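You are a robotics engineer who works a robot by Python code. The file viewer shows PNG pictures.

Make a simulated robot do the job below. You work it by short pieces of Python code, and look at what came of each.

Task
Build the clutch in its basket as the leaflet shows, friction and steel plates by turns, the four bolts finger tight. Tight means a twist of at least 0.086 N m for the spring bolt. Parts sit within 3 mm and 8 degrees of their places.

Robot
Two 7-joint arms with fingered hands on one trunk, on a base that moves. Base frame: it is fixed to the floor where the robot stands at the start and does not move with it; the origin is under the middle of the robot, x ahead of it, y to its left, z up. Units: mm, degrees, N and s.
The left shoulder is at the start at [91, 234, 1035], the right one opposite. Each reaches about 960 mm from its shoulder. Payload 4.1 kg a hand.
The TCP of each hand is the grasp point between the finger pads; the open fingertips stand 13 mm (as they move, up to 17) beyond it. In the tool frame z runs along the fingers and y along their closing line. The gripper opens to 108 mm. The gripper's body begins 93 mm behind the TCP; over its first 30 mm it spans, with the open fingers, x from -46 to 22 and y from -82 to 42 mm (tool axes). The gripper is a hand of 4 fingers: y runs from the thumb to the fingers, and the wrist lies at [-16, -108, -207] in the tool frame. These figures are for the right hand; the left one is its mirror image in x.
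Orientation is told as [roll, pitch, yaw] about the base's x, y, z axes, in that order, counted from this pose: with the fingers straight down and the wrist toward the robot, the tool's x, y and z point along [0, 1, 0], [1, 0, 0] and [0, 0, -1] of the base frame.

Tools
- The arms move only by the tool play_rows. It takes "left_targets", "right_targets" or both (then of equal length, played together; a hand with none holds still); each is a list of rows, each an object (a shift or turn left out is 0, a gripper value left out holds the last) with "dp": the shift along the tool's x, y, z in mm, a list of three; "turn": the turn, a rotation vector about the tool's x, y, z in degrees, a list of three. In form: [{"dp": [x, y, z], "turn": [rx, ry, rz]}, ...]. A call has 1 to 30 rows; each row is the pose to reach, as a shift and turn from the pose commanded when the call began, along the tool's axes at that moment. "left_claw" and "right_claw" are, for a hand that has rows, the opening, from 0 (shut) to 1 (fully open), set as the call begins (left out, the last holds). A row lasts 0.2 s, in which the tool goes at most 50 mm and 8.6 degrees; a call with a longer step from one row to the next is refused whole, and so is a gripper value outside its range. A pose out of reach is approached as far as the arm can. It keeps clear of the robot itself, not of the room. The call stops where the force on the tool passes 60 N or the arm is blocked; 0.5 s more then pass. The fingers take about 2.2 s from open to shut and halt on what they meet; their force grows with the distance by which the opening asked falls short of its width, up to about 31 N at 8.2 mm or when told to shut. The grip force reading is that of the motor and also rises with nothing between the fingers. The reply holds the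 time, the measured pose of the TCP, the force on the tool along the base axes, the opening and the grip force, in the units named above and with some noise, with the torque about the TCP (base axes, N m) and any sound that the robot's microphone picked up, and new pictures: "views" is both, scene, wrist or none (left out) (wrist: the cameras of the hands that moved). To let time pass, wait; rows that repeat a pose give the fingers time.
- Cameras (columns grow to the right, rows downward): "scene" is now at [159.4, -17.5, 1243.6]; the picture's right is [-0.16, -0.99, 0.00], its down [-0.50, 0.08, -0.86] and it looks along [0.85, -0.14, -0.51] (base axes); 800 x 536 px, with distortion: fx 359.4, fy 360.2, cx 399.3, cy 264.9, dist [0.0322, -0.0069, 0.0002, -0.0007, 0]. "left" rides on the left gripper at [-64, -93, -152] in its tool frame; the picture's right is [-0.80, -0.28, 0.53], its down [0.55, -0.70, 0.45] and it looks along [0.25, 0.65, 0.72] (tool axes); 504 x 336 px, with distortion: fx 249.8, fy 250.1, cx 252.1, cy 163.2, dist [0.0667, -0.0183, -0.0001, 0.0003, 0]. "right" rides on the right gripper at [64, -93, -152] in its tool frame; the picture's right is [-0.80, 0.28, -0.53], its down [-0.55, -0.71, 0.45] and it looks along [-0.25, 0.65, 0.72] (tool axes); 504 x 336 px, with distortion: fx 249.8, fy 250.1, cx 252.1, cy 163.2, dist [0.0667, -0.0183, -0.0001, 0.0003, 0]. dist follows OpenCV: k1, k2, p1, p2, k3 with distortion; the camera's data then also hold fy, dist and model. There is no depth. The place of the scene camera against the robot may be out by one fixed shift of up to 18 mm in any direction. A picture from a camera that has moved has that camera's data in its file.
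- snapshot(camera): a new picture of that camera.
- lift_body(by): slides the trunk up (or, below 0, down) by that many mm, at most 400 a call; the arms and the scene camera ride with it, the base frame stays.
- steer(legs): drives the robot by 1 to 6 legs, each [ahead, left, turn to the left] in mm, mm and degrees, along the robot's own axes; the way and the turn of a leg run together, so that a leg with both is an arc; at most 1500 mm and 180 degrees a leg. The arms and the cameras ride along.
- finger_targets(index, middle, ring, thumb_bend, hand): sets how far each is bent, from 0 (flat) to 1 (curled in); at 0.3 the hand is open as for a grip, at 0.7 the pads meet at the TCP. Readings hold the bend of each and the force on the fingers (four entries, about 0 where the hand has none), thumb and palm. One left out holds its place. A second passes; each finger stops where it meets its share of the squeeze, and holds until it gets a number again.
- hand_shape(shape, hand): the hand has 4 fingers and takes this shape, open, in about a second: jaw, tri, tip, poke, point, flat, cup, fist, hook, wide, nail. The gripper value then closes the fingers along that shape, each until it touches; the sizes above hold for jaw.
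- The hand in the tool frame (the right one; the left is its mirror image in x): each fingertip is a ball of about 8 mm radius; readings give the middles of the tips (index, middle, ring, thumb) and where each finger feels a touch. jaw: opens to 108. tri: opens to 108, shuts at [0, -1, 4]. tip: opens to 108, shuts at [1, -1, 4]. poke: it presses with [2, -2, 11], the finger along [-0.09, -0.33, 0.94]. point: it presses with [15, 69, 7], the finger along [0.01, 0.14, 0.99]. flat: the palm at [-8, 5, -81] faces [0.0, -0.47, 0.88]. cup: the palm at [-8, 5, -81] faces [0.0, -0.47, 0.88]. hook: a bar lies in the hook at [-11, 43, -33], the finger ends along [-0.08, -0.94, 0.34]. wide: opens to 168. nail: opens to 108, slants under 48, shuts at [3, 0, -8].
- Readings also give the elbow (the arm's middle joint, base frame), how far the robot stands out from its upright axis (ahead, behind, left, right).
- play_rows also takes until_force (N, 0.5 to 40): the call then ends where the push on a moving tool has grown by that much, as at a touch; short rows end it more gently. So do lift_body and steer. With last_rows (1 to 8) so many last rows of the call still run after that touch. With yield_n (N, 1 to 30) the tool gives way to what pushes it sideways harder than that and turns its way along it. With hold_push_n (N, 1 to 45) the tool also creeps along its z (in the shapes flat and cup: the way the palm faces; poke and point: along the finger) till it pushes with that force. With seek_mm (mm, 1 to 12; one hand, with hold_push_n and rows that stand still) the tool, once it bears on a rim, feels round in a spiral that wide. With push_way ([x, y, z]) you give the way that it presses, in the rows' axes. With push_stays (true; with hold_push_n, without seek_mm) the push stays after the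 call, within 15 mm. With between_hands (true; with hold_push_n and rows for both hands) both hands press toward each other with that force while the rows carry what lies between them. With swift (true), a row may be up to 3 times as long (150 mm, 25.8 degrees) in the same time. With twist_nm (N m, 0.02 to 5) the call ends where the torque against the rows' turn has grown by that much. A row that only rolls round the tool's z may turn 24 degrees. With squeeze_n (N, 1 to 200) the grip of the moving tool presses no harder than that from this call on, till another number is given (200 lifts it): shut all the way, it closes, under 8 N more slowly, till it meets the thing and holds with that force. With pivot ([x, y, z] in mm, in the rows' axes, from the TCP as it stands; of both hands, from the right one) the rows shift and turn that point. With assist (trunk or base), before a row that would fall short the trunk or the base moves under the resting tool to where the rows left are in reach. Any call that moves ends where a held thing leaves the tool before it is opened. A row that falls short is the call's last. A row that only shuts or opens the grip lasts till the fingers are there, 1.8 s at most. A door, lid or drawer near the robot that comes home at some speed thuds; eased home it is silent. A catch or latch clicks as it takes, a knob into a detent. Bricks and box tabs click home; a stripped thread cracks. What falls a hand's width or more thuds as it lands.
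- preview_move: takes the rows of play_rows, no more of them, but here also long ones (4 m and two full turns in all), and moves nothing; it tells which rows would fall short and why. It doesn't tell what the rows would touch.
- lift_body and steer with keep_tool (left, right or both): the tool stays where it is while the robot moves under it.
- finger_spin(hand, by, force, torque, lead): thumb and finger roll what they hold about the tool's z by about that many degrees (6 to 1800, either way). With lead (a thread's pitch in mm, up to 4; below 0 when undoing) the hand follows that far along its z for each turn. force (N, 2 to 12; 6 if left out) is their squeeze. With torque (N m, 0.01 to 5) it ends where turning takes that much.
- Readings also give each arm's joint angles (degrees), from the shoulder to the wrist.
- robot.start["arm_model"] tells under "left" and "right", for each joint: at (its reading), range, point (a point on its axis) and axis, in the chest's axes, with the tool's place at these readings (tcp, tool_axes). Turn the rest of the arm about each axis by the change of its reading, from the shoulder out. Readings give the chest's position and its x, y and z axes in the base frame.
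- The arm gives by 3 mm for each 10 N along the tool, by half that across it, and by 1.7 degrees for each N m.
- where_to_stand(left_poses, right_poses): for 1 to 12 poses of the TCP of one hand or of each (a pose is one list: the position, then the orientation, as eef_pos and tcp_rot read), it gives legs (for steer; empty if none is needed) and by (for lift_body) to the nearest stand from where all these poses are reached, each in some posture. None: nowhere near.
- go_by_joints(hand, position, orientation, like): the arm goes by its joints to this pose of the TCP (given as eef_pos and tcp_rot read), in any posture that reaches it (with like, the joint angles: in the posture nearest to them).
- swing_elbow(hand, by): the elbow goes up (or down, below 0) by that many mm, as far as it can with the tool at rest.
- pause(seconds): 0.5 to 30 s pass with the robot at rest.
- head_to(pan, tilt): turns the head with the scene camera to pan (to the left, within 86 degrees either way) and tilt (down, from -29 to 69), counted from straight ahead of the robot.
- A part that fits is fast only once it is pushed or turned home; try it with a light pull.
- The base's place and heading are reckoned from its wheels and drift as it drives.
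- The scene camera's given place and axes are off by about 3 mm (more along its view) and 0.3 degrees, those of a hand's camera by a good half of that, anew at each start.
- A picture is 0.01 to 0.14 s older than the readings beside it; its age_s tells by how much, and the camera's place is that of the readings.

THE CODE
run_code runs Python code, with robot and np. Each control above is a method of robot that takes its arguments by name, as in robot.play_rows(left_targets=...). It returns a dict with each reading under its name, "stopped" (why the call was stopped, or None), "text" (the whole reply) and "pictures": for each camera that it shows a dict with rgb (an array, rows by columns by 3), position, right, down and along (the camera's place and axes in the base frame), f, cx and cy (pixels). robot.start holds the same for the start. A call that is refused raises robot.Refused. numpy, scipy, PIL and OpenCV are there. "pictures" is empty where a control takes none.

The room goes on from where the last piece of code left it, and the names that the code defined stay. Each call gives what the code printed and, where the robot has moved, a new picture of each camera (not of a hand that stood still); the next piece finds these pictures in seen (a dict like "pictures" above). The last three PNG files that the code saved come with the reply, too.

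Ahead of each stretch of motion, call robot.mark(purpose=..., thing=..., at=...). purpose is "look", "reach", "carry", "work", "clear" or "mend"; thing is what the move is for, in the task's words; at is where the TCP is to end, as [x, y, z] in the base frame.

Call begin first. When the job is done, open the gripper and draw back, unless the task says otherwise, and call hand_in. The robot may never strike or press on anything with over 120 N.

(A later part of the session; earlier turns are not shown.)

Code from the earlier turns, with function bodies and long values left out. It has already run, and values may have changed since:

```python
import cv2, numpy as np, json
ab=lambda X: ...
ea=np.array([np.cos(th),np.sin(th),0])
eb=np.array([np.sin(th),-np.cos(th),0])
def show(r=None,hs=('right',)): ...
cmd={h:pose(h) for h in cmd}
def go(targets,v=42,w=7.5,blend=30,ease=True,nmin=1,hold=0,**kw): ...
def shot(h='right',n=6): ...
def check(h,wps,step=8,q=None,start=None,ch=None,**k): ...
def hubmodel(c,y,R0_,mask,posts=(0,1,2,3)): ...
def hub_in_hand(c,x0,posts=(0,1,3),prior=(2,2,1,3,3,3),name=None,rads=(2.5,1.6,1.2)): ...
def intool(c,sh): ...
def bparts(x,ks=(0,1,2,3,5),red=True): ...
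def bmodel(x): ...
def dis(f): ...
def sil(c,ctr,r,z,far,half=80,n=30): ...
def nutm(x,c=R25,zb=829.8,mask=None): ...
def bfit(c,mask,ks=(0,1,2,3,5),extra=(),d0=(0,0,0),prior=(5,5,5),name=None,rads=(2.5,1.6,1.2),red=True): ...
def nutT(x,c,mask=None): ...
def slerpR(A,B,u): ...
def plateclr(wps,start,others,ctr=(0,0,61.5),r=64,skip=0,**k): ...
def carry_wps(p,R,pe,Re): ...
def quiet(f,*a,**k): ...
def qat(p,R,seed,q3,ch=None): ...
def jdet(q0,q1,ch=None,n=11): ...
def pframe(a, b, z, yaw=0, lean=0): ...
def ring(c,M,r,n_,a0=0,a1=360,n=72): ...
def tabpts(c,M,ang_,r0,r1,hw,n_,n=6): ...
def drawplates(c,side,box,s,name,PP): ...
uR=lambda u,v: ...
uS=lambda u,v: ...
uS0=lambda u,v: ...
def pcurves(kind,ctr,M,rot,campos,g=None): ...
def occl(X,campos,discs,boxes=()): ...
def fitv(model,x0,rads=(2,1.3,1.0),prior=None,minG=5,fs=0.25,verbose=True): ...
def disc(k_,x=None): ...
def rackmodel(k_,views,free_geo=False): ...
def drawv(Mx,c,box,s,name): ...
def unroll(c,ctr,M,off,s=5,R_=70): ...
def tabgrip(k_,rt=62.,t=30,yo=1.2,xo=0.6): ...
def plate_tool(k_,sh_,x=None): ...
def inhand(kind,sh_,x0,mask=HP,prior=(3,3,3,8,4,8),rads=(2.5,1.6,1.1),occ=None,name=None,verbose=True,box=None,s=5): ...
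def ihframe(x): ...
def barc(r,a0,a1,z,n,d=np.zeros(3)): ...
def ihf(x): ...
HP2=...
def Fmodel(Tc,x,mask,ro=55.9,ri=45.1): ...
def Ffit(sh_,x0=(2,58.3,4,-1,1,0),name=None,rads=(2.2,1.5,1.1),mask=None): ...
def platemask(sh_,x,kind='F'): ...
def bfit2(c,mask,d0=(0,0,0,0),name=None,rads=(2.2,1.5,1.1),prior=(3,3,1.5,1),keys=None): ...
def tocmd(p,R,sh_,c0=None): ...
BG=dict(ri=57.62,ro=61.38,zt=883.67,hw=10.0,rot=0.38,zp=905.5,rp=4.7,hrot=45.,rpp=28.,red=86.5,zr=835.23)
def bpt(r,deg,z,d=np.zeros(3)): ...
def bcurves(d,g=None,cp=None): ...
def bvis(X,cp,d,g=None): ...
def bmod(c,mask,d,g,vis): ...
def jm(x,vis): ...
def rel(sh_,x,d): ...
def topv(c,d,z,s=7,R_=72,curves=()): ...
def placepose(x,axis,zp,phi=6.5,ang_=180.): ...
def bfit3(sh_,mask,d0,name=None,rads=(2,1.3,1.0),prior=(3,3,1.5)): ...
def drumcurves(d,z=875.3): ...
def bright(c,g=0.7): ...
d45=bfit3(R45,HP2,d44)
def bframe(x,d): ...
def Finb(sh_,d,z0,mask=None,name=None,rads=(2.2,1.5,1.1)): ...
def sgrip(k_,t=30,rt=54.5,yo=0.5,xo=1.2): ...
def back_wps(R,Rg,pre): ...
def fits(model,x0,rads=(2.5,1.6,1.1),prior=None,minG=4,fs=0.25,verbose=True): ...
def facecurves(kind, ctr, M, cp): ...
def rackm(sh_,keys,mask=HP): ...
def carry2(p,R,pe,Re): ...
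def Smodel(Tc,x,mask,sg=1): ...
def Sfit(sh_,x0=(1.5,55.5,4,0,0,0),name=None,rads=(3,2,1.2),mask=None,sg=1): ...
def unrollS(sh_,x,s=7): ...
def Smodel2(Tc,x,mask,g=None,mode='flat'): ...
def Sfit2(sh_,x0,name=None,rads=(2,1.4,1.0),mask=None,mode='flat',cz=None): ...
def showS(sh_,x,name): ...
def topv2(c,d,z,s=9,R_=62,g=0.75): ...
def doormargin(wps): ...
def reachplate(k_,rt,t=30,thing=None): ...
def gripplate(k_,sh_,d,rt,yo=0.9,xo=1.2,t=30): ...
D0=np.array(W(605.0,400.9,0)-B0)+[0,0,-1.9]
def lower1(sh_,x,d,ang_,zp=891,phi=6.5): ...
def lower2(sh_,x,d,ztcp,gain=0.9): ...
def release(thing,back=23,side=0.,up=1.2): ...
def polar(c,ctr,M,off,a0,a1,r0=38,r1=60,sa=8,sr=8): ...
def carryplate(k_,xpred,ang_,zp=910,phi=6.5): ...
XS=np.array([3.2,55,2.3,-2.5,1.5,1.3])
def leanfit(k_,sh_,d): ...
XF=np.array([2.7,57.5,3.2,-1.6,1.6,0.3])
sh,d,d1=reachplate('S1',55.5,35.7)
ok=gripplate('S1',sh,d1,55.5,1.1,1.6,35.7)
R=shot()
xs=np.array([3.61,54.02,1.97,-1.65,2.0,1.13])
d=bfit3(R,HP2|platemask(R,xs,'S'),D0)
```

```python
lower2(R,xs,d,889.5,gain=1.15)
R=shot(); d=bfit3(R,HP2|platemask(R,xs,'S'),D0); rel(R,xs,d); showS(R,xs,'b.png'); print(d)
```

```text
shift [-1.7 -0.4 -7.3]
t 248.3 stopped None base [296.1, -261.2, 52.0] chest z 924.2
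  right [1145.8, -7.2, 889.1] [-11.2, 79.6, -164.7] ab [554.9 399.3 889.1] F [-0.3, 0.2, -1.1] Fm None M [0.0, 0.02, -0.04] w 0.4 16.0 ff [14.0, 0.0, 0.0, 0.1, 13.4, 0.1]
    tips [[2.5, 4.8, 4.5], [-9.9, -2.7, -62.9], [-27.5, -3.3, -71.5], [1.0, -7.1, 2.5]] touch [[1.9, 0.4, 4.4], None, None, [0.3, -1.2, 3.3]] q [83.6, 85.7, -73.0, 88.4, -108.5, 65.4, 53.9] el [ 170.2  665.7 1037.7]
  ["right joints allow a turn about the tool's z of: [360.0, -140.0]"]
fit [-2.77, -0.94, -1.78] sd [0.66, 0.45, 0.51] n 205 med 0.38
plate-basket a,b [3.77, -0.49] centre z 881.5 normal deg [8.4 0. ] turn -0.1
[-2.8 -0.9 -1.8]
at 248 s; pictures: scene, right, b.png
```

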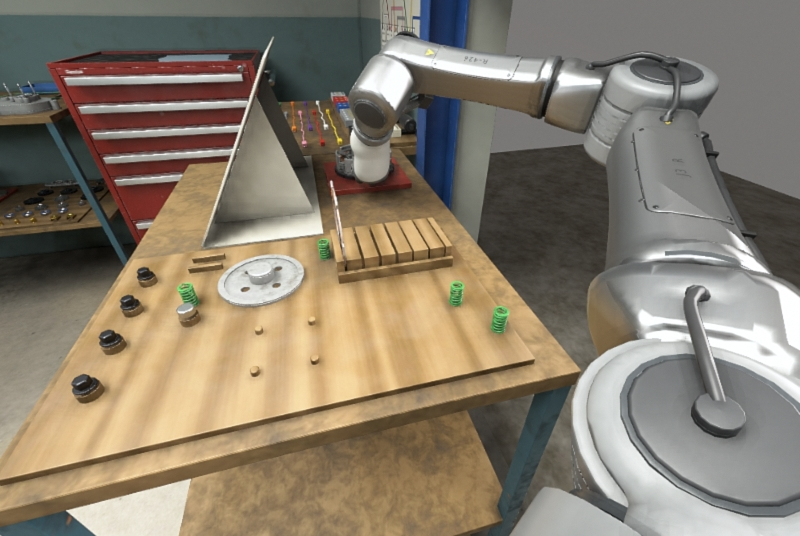

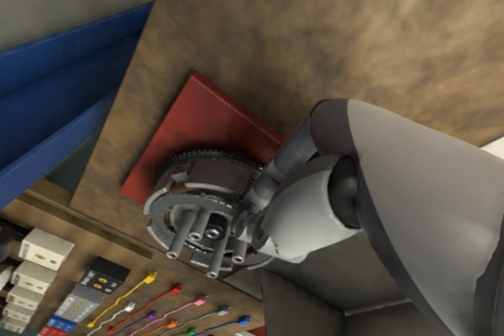

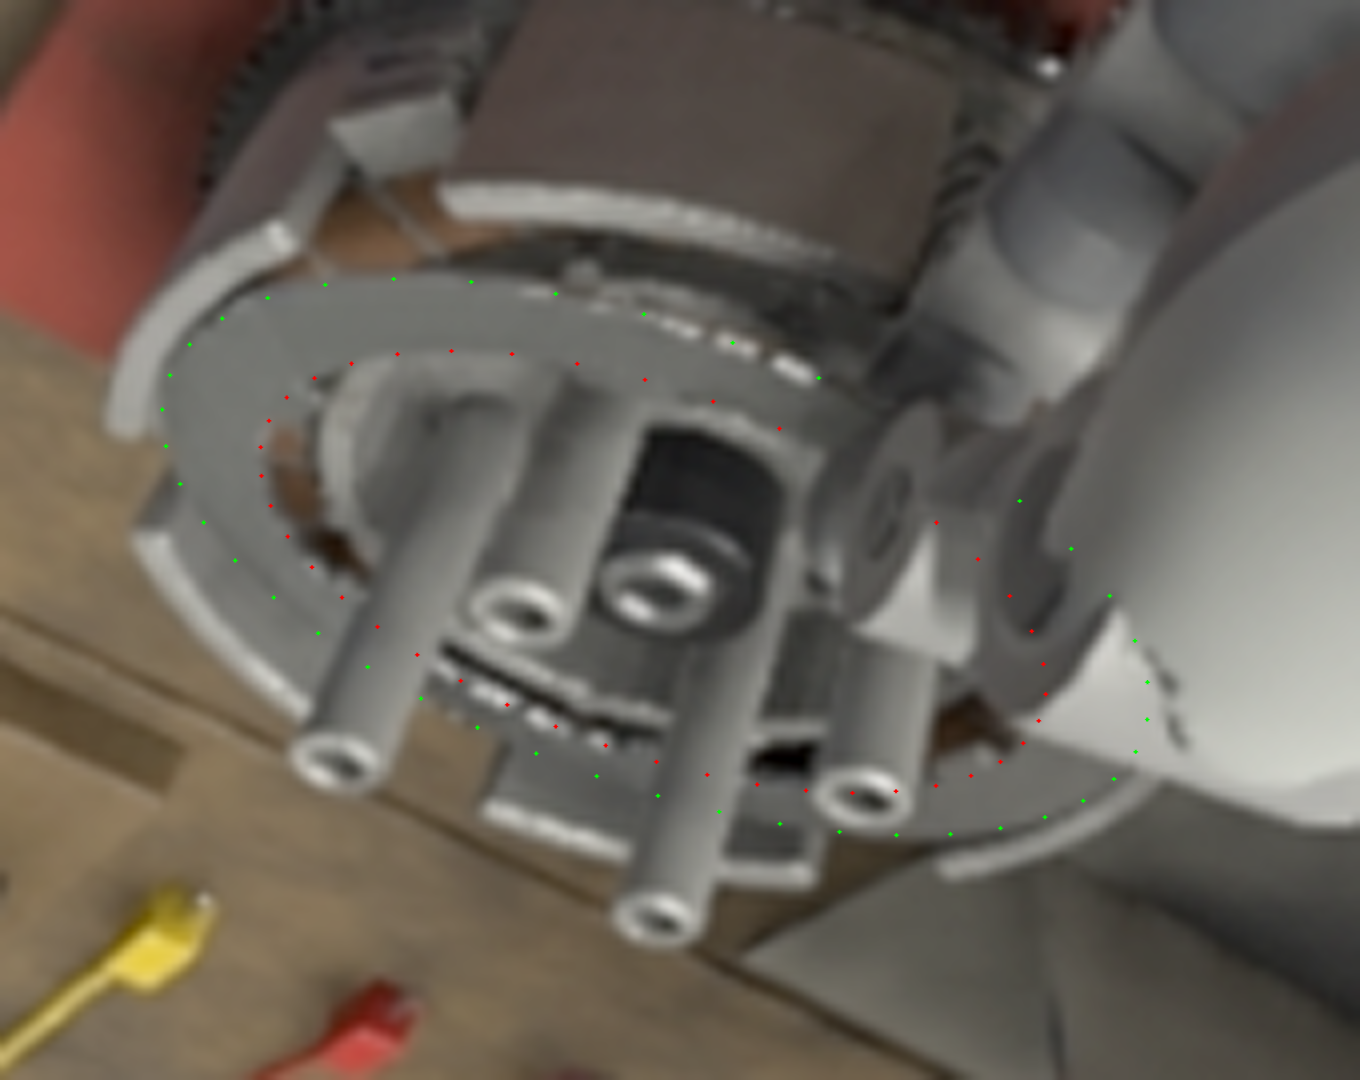

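```python
p,Rc=cmd['right']
go({'right':[(p-[0,0,2.2],Rc)]},v=2.2,ease=False,blend=0,until_force=3); show()
R=shot(); d=bfit3(R,HP2|platemask(R,xs,'S'),D0); rel(R,xs,d); showS(R,xs,'b.png'); print(d)
```

```text
t 249.2 stopped None base [296.1, -261.2, 52.0] chest z 924.2
  right [1145.4, -5.8, 887.6] [-11.2, 79.6, -164.7] ab [555.1 397.9 887.6] F [-0.7, 0.3, -0.7] Fm None M [0.03, 0.03, 0.0] w 0.4 16.5 ff [15.2, 0.0, 0.0, 0.0, 14.1, 0.1]
    tips [[2.5, 4.8, 4.5], [-9.9, -2.7, -62.9], [-27.5, -3.3, -71.5], [1.0, -7.1, 2.5]] touch [[1.7, -0.4, 3.2], None, None, [1.5, -0.5, 3.1]] q [83.3, 85.6, -73.0, 88.6, -108.8, 65.2, 54.3] el [ 168.9  665.9 1036.6]
  ["right joints allow a turn about the tool's z of: [360.0, -140.0]"]
fit [-0.95, 0.53, -1.85] sd [0.72, 0.5, 0.57] n 220 med 0.36
plate-basket a,b [1.85, -1.39] centre z 879.2 normal deg [8.3 0. ] turn 0.2
[-1.   0.5 -1.9]
at 249 s; pictures: scene, b.png
```

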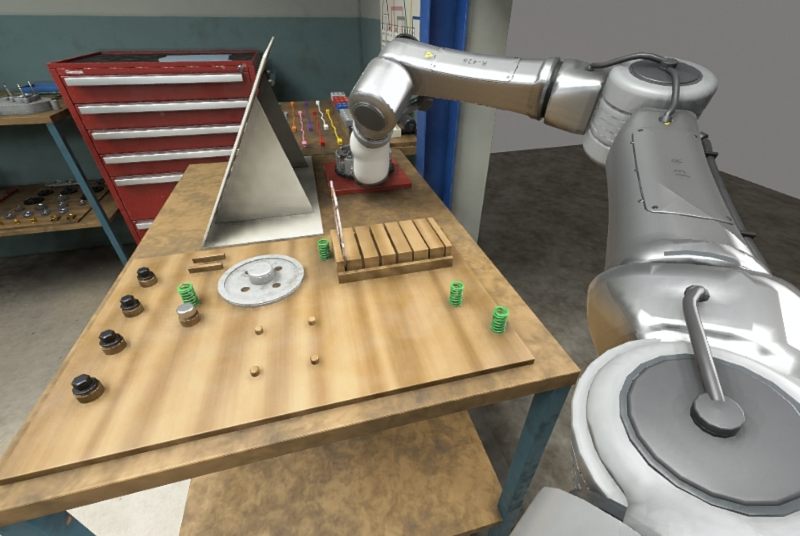

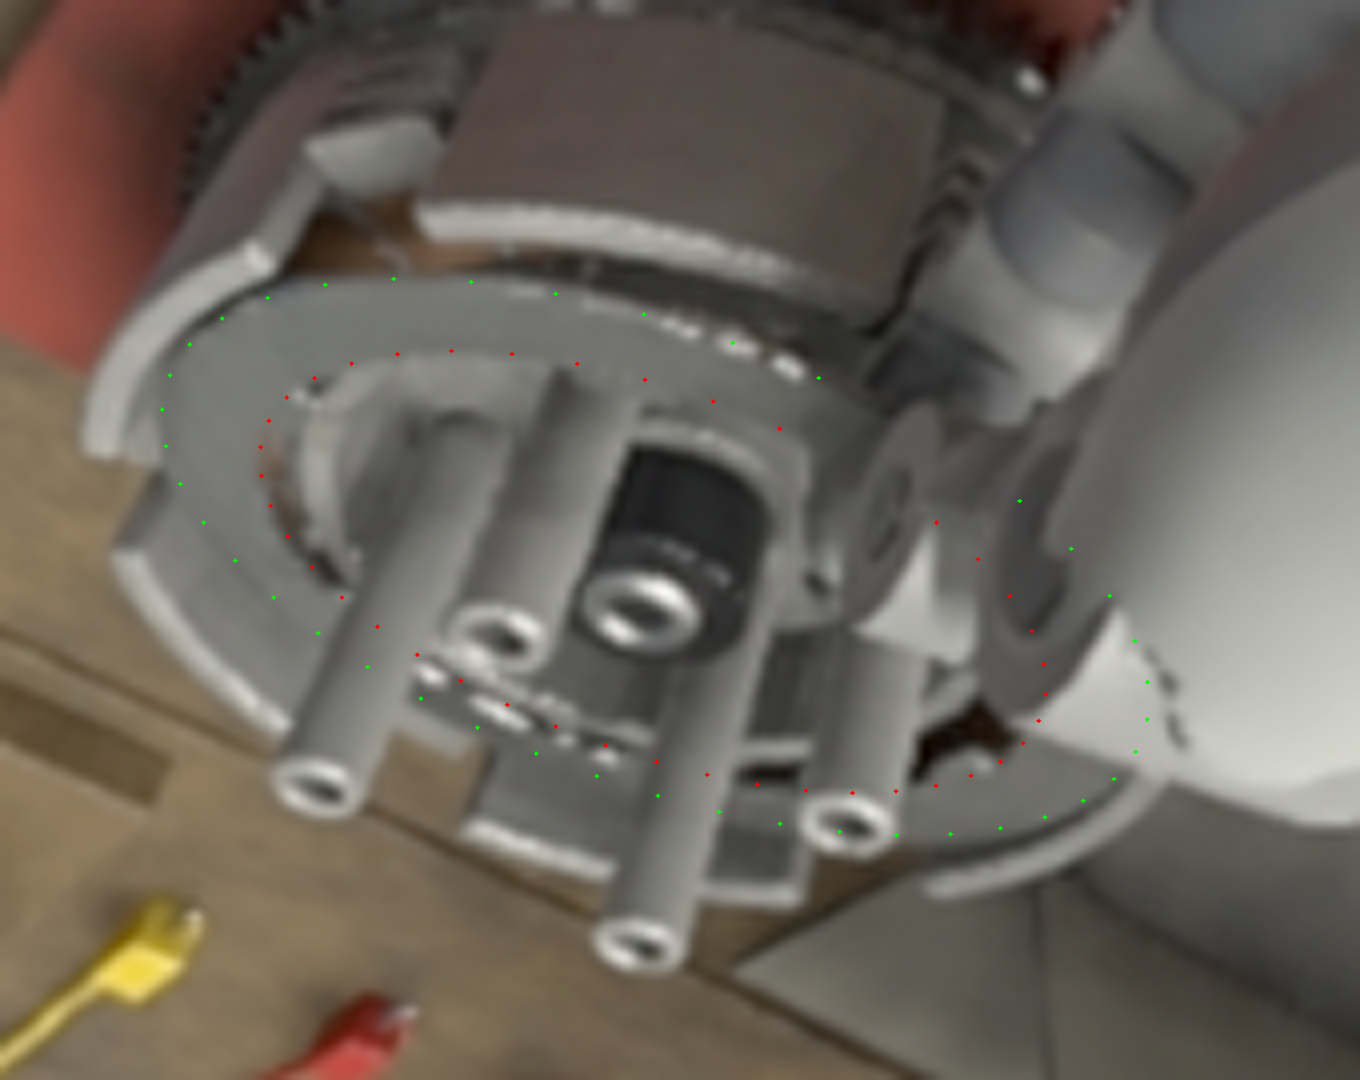

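```python
print(BG)
A=np.arange(-60,61,6)
overlay(bright(R),[bpt(45.2,A,874.0,d),bpt(45.2,A,876.3,d),bpt(57.5,A,883.67,d)],box=(160,225,250,280),s=14,name='b.png');
```

```text
{'ri': np.float64(57.49539788463469), 'ro': np.float64(61.01075616186966), 'zt': 883.67, 'hw': np.float64(8.777897373008996), 'rot': np.float64(0.537872185130285), 'zp': np.float64(906.3135639627696), 'rp': np.float64(4.776734476353094), 'hrot': np.float64(46.25180972679865), 'rpp': np.float64(27.883256660026355), 'red': np.float64(86.80457868336394), 'zr': np.float64(835.6299636507113)}
at 249 s; pictures: b.png
```

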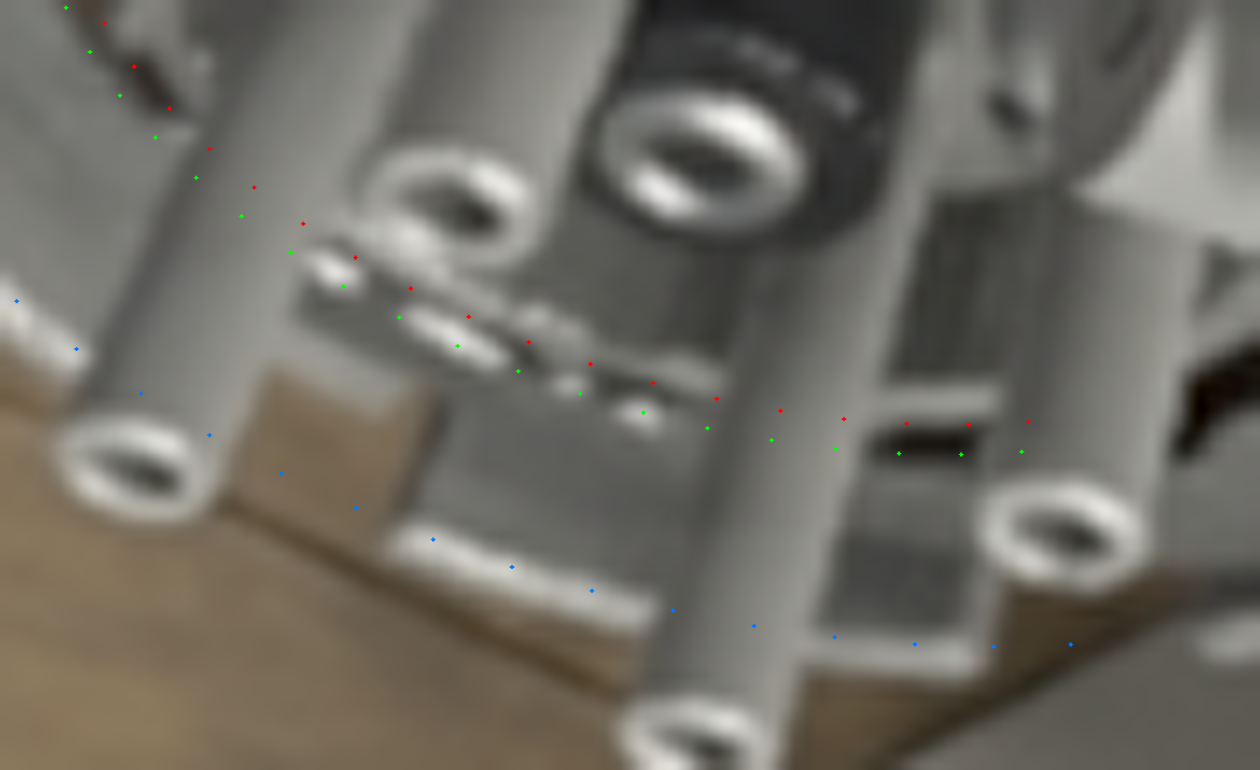

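```python
p,Rc=cmd['right']
go({'right':[(p+1.2*ea,Rc)]},v=1.2,ease=False,blend=0,until_force=3); show()
R=shot(); d=bfit3(R,HP2|platemask(R,xs,'S'),D0); rel(R,xs,d); print(d)
overlay(bright(R),[bpt(45.2,A,874.0,d),bpt(45.2,A,876.3,d),bpt(57.5,A,883.67,d)],box=(160,225,250,280),s=14,name='b.png');
```

```text
t 250.1 stopped None base [296.1, -261.2, 52.0] chest z 924.2
  right [1146.8, -6.8, 887.1] [-11.0, 79.6, -164.5] ab [555.9 399.3 887.1] F [-1.0, -0.2, 0.9] Fm None M [0.0, 0.06, -0.02] w 0.4 15.6 ff [17.8, 0.1, 0.0, 0.1, 14.9, 0.0]
    tips [[2.5, 4.8, 4.5], [-9.9, -2.7, -62.9], [-27.5, -3.3, -71.5], [1.1, -5.8, 2.9]] touch [[2.1, 0.9, 3.5], None, None, [1.8, -0.8, 2.5]] q [83.3, 85.5, -73.0, 88.2, -108.6, 65.1, 53.8] el [ 172.2  664.  1033.9]
  ["right joints allow a turn about the tool's z of: [360.0, -140.0]"]
fit [-1.9, -0.61, -2.22] sd [0.79, 0.54, 0.63] n 210 med 0.4
plate-basket a,b [3.67, -0.76] centre z 879.4 normal deg [ 8.4 -0. ] turn 0.1
[-1.9 -0.6 -2.2]
at 250 s; pictures: scene, b.png
```

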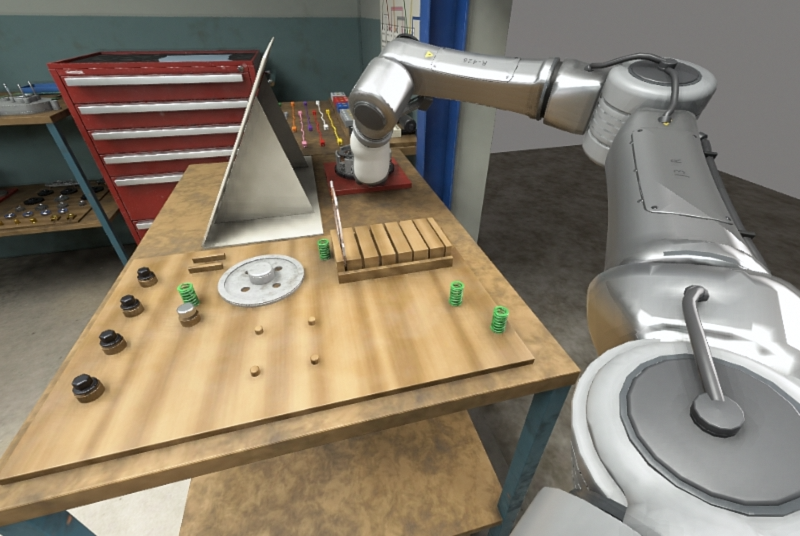

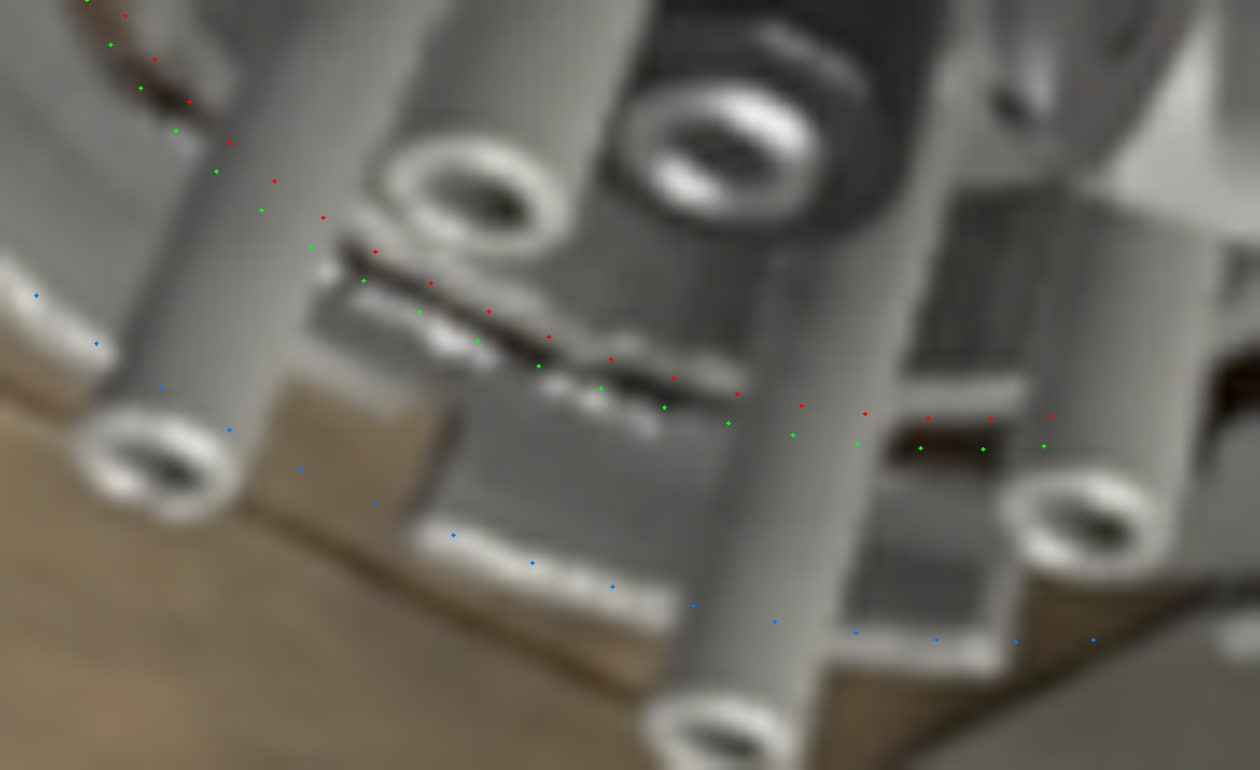

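```python
release('steel plate',back=22,side=0.3,up=1.5)
R=shot(); d=bfit3(R,HP2,d45); print(d)
A2=np.arange(0,360,8)
overlay(bright(R),[bpt(56.3,A2,875,d),bpt(45.2,A2,875,d)],s=9,name='b.png',pad=22);
crop_=overlay(bright(R),[bpt(56.3,A2[:1],875,d)],box=(150,120,290,240),s=9,name='a.png');
```

```text
open [-0.5, -0.1, 2.6] [3.2, 0.1, 0.0, 0.1, 0.3, 0.0] 4.7
out [0.4, -0.1, -0.6] [0.0, 0.0, 0.0, 0.0, 0.0, 0.0] []
t 254.4 stopped None base [296.1, -261.2, 52.0] chest z 924.2
  right [1112.0, -20.5, 950.2] [-0.4, 70.2, -156.4] ab [518.6 397.7 950.2] F [-0.5, -0.1, 0.8] Fm None M [-0.01, 0.0, -0.01] w 4.5 0.0 ff [0.0, 0.0, 0.1, 0.0, 0.0, 0.0]
    tips [[1.0, 10.0, 3.9], [-8.4, -3.7, -51.7], [-27.7, -6.8, -59.6], [0.6, -11.0, 2.9]] touch None q [92.3, 84.7, -72.2, 84.5, -99.2, 81.9, 48.7] el [ 168.9  650.2 1060. ]
  ["right joints allow a turn about the tool's z of: [90.0, -150.0]"]
fit [-2.21, -0.22, -1.68] sd [0.58, 0.4, 0.71] n 291 med 0.3
[-2.2 -0.2 -1.7]
at 254 s; pictures: scene, right, b.png, a.png
```

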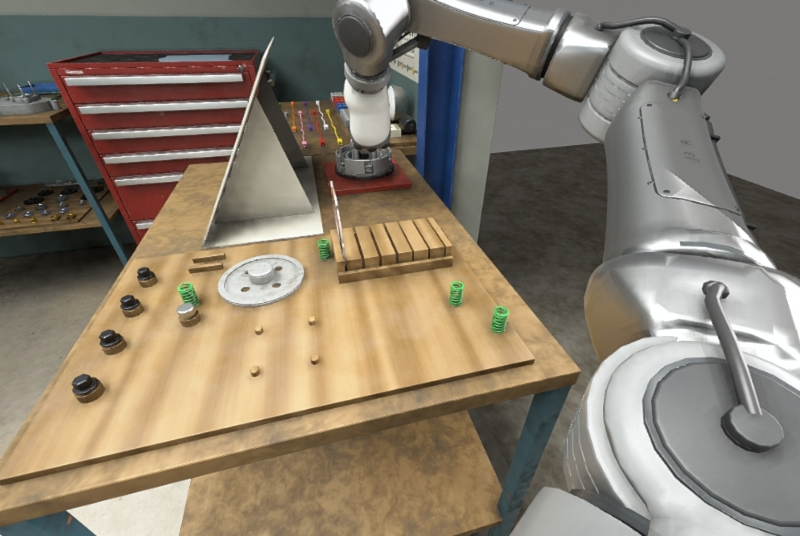

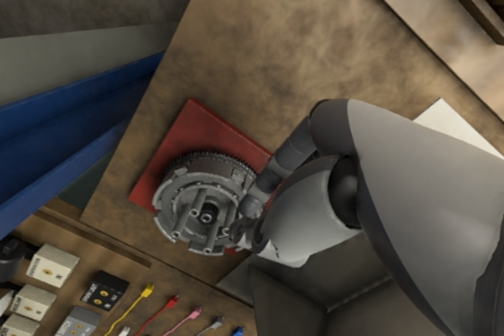

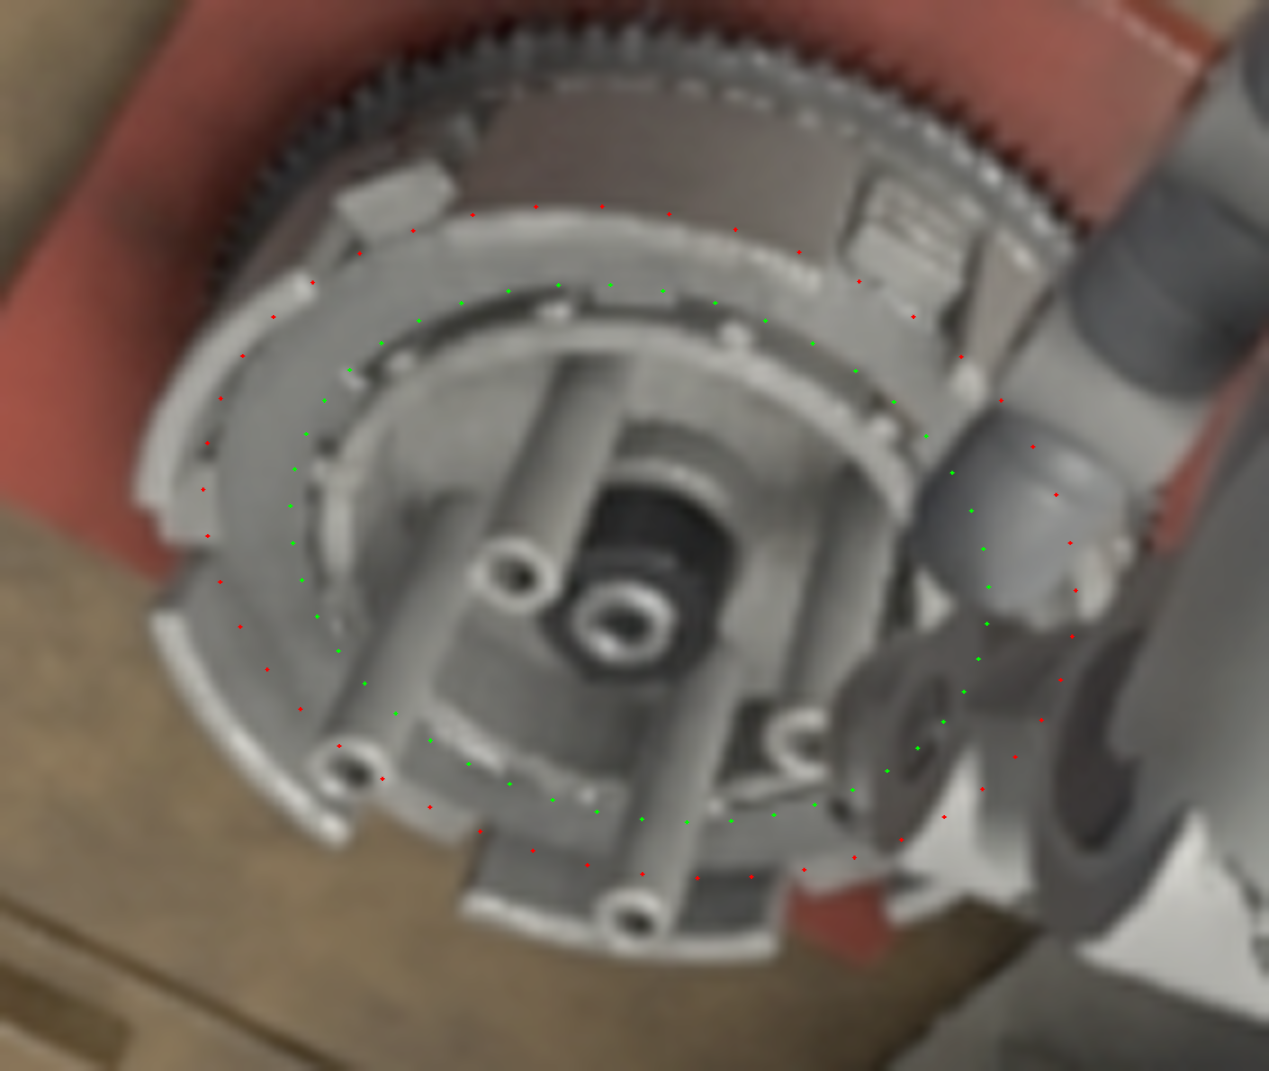

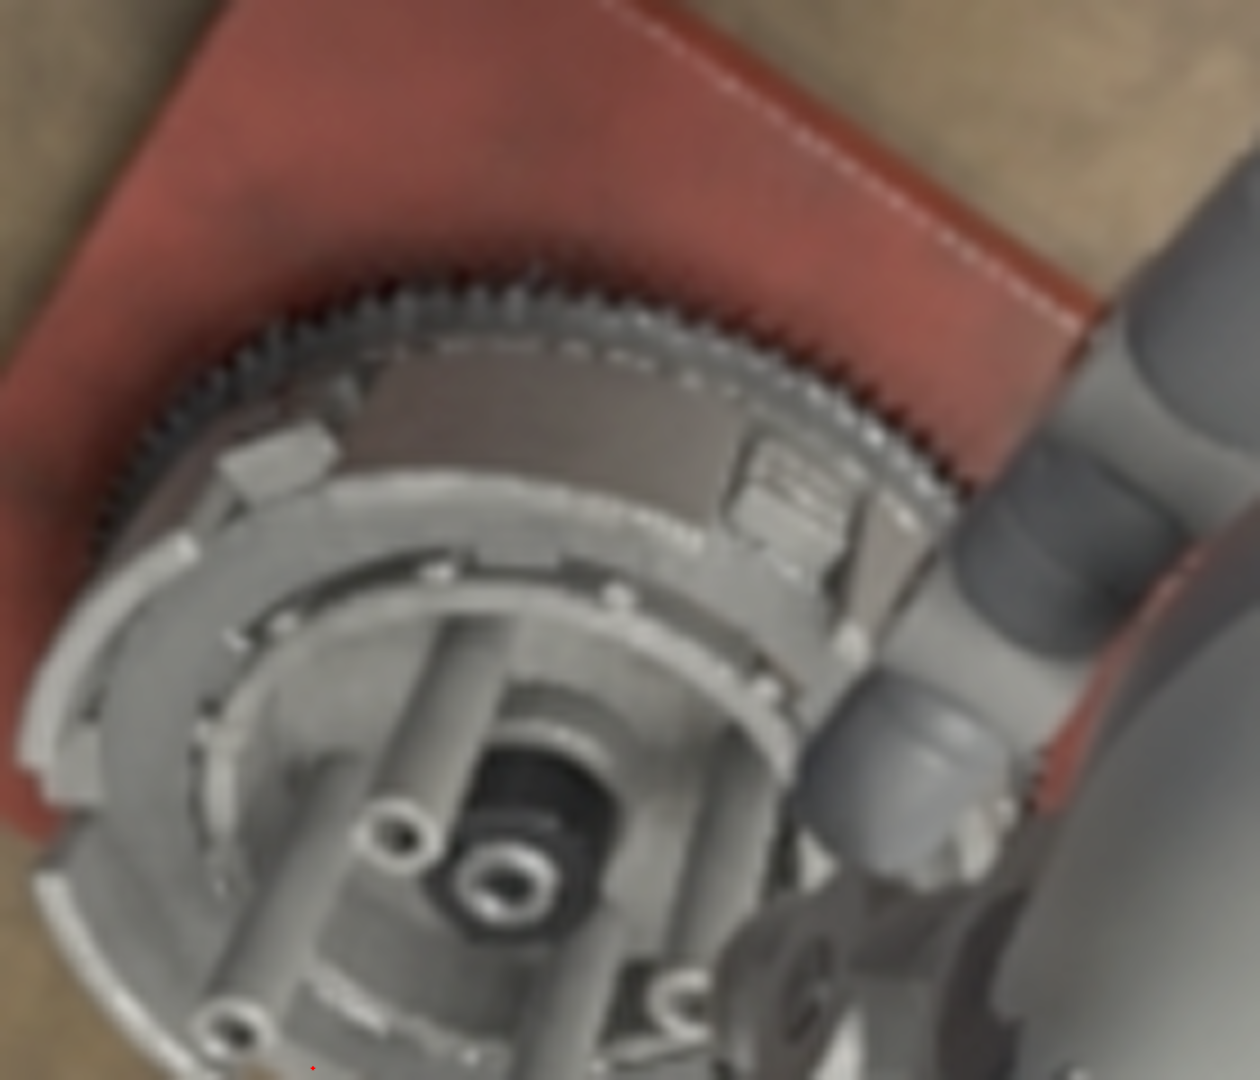

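```python
pg,Rg=tabgrip('F1',59.7,30,1.0,1.2); pre=pg-Rg[:,2]*28; p,Rc=cmd['right']
wps=back_wps(Rc,Rg,pre); check('right',wps+[(pg,Rg)],step=6)
print([j['range'] for j in robot.start['arm_model']['right']['joints']] if 'joints' in robot.start['arm_model']['right'] else robot.start['arm_model']['right'])
```

```text
0 [512.9 398.5 952.1] [ 92.5  84.7 -71.9  84.3 -98.   82.7  50.1] 0 el [ 169.7  652.7 1064. ] {}
6 [484.2 393.4 960.2] [ 92.9  85.7 -70.   85.6 -92.2  84.5  61.4] 0 el [ 164.8  658.1 1067. ] {'rack': 45}
12 [455.4 388.2 968.3] [ 93.1  87.2 -68.2  87.2 -86.5  84.8  72.9] 0 el [ 158.2  666.1 1069.1] {'rack': 36}
18 [426.7 383.1 976.5] [ 92.9  89.3 -66.5  89.4 -81.   83.6  84.6] 0 el [ 149.4  676.9 1070.5] {'rack': 39}
24 [396.4 376.9 983.2] [ 92.5  91.9 -65.   92.6 -75.9  80.8  96.8] 0 el [ 137.6  690.6 1071.2] {}
30 [357.9 365.3 982.7] [ 91.6  95.4 -63.9  98.9 -71.9  75.7 110.9] 0 el [ 121.4  707.7 1071.1] {}
36 [318.7 353.1 981.5] [ 90.9  99.4 -63.  105.8 -69.1  69.2 125.3] 0 el [ 101.6  725.8 1071.5] {}
42 [278.5 340.3 980. ] [ 90.7 103.7 -62.4 113.4 -68.   62.1 140.5] 0 el [  79.   743.2 1072.5] {}
48 [231.6 310.3 950.3] [ 91.2 103.1 -62.2 123.6 -74.1  57.8 155.9] 0 el [  81.9  740.8 1073.2] {'rack': 39}
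49 [237.5 310.3 940. ] [ 90.  103.2 -63.  123.6 -75.   56.2 155.3] 0 el [  82.2  741.4 1071.2] {'rack': 29}
worst {'leaf': 75, 'rack': 29, 'door': 54, 'post': 220, 'bench': 97} err 0.0 dq 3.5 end q [ 90.  103.2 -63.  123.6 -75.   56.2 155.3] el [  82.2  741.4 1071.2]
{'at': [81.19, 71.75, -31.71, 107.22, -99.32, 103.96, -130.77], 'range': [[-66.0, 170.0], [-23.0, 147.0], [-147.0, 147.0], [2.0, 144.0], [-164.0, 164.0], [-115.0, 115.0], [-172.0, 172.0]], 'point': [[65.9, -165.4, 0.6], [87.3, -233.5, 18.3], [153.1, -325.9, 36.5], [323.9, -525.2, 99.5], [383.9, -466.9, 171.3], [424.8, -259.3, 270.7], [458.2, -259.3, 227.0]], 'axis': [[-0.0012, -0.9553, 0.2958], [-0.1495, -0.2923, -0.9446], [0.5724, -0.8046, 0.1584], [-0.6074, -0.2862, 0.7411], [0.3568, 0.7353, 0.5763], [-0.602, 0.6527, -0.46], [0.6072, 0.0001, -0.7945]], 'slides': [False, False, False, False, False, False, False], 'tcp': [534.4, -243.1, 64.4], 'tool_axes': [[-0.0004, 1.0, -0.0002], [1.0, 0.0004, 0.0068], [0.0068, -0.0002, -1.0]]}
at 254 s; pictures: none, as the robot has not moved
```

```python
sh,d,d1=reachplate('F1',59.7,30); print(d,d1); show(); print(ab(sh['tp']),ab(cmd['right'][0]))
e0=sh['tp']-cmd['right'][0]; dn=np.array([e0@ea,e0@eb,e0[2]]); print(dn)
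print(leanfit('F1',sh,dn))
drawv([rackm(sh,['F1'])(d1,True)],sh,(130,170,280,290),7,'b.png')
```

```text
worst {'leaf': 75, 'rack': 36, 'door': 54, 'post': 220, 'bench': 97} err 0.0 dq 3.4 end q [ 92.9 102.9 -61.  123.3 -73.   60.1 156.7] el [  82.   739.6 1075.8]
fit [0.15, -2.59, -0.69] sd [1.03, 0.61, 0.87] n 117 med 0.3
fit [0.11, -2.57, -0.7] sd [0.84, 0.55, 0.67] n 117 med 0.32
[ 0.2 -2.6 -0.7] [ 0.1 -2.6 -0.7]
t 258.1 stopped None base [296.1, -261.2, 52.0] chest z 922.3
  right [807.5, -57.8, 961.1] [-30.4, 0.1, 113.9] ab [225.2 307.9 961.1] F [0.5, 0.7, 0.3] Fm None M [-0.02, 0.01, 0.02] w 4.5 0.1 ff [0.1, 0.0, 0.1, 0.0, 0.1, 0.0]
    tips [[1.0, 10.0, 3.9], [-8.4, -3.7, -51.7], [-27.7, -6.8, -59.6], [0.6, -11.0, 2.9]] touch None q [89.3, 102.3, -57.3, 123.7, -74.3, 60.1, 157.6] el [  84.5  739.  1073.1]
  ["right joints allow a turn about the tool's z of: [10.0, -340.0]"]
[225.2 308.3 961.1] [223.5 310.3 964.3]
[ 1.7 -1.9 -3.1]
fit [-1.67, -0.58, -0.96, 0.68] sd [0.28, 0.16, 0.36, 0.44] n 118 med 0.21
[np.float64(266.99299142997666), np.float64(307.6108568726108), np.float64(887.7337336705231), np.float64(-0.5096880996229536), np.float64(-0.9912576296343543), 0]
at 258 s; pictures: scene, right, a.png, b.png
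```

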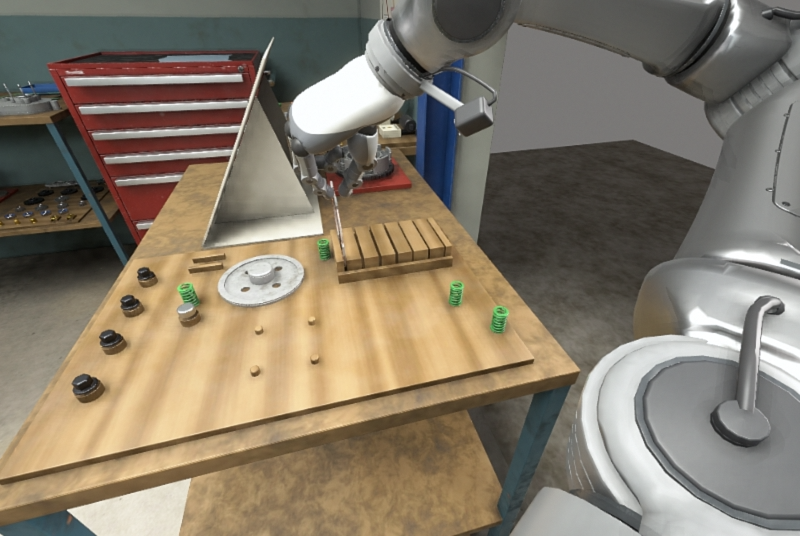

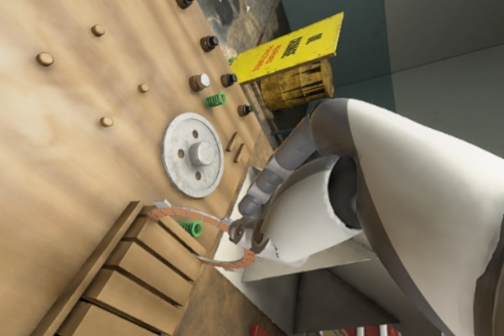

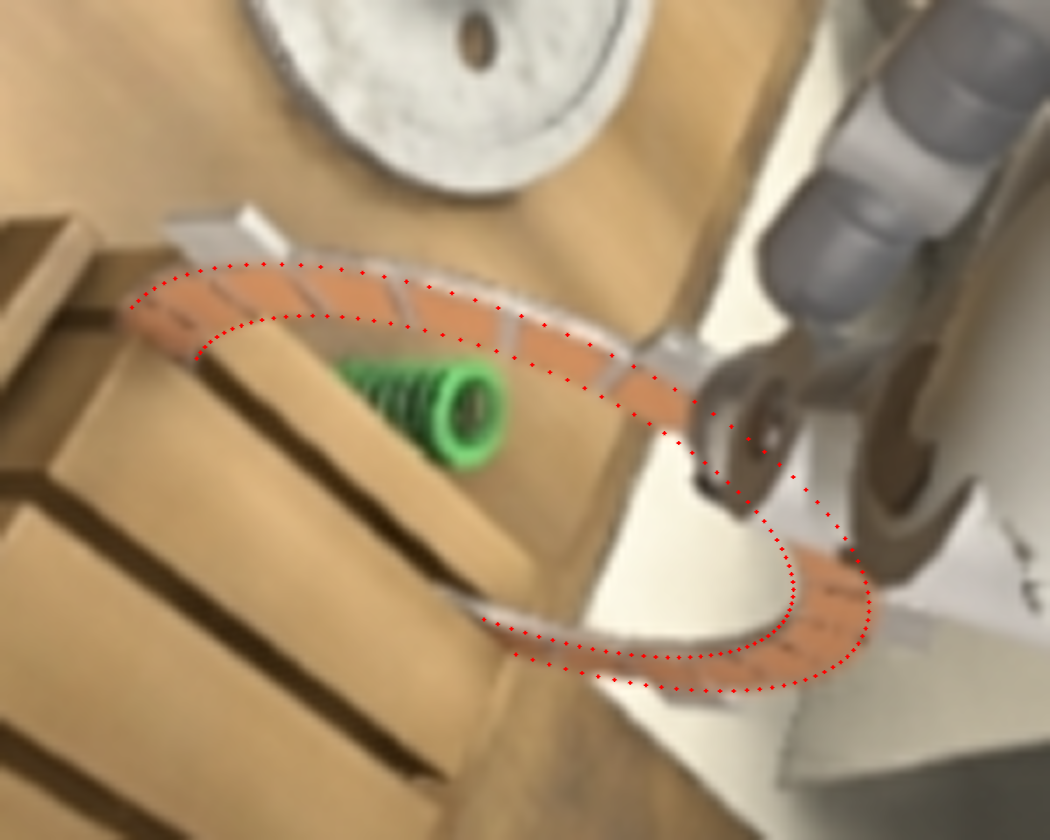

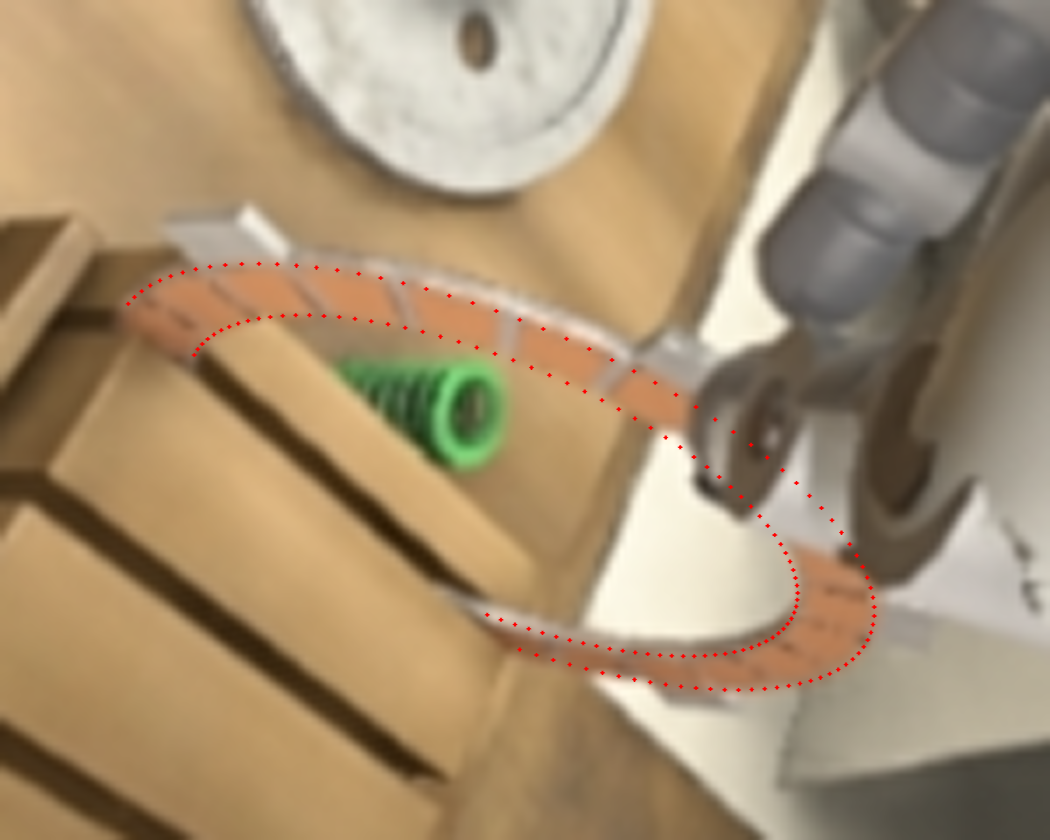

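```python
ok=gripplate('F1',sh,d1,59.7,0.9,1.2,30)
print(ok)
if ok:
    BIAS=2.3*ea-0.8*eb
    xp=carryplate('F1',XF,180+BG['rot'],zp=912,phi=8.0)
    R=shot()
    xi=Ffit(R,xp,rads=(4,2.5,1.5,1.1))
    d=bfit3(R,HP2|platemask(R,xi),D0); rel(R,xi,d); showS(R,xi,'b.png'); print(xi,d)
```

```text
None [0.0, 0.1, 0.0, 0.1, 0.0, 0.2] [236.8 309.6 941. ] [236.7 310.  940.1]
[14.7, 0.1, 0.0, 0.0, 14.6, 0.1] [[2.1, 0.5, 3.6], None, None, [0.9, -1.2, 3.1]]
True
worst {'leaf': 68, 'rack': 36, 'door': 52, 'post': 200, 'bench': 40} err 0.0 dq 3.0 end q [  83.9   85.4  -70.1   87.5 -107.2   69.3   52. ] el [ 170.1  663.8 1036.4]
plate {'leaf': 71, 'base': 40}
fit [0.06, 58.24, 1.22, 1.2, -0.88, 0.69] sd [0.13, 0.39, 0.11, 0.14, 0.37, 0.2] n [94, 95, 2, 6, 0, 0, 0, 0, 0, 2, 4, 0, 3, 0, 0, 0, 0] med 0.2
t 267.5 stopped None base [296.1, -261.2, 52.0] chest z 926.0
  right [1143.1, -8.0, 910.2] [-8.9, 79.0, -163.1] ab [552.1 398.9 910.2] F [1.2, -0.1, -0.2] Fm None M [-0.03, 0.02, -0.02] w 0.0 15.5 ff [14.3, 0.1, 0.0, 0.1, 14.1, 0.0]
    tips [[1.7, 6.0, 3.9], [-9.1, -1.8, -62.5], [-26.9, -5.0, -70.9], [1.1, -7.4, 3.2]] touch [[2.4, 0.3, 3.1], None, None, [1.5, -0.9, 3.0]] q [85.6, 85.6, -72.7, 87.9, -107.4, 68.2, 53.2] el [ 172.2  662.3 1044.4]
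  ["right joints allow a turn about the tool's z of: [360.0, -140.0]"]
fit [-1.11, 58.15, 0.22, 1.07, -1.41, 0.74] sd [0.11, 0.38, 0.1, 0.12, 0.23, 0.19] n [91, 94, 4, 6, 4, 4, 6, 4, 4, 6, 4, 0, 6, 4, 0, 2, 4] med 0.2
fit [-1.17, -0.54, -1.66] sd [0.56, 0.39, 0.64] n 174 med 0.29
plate-basket a,b [2.29, -5.08] centre z 900.0 normal deg [10.7  2.4] turn 2.8
[-1.1 58.1  0.2  1.1 -1.4  0.7] [-1.2 -0.5 -1.7]
at 268 s; pictures: scene, right, b.png
```

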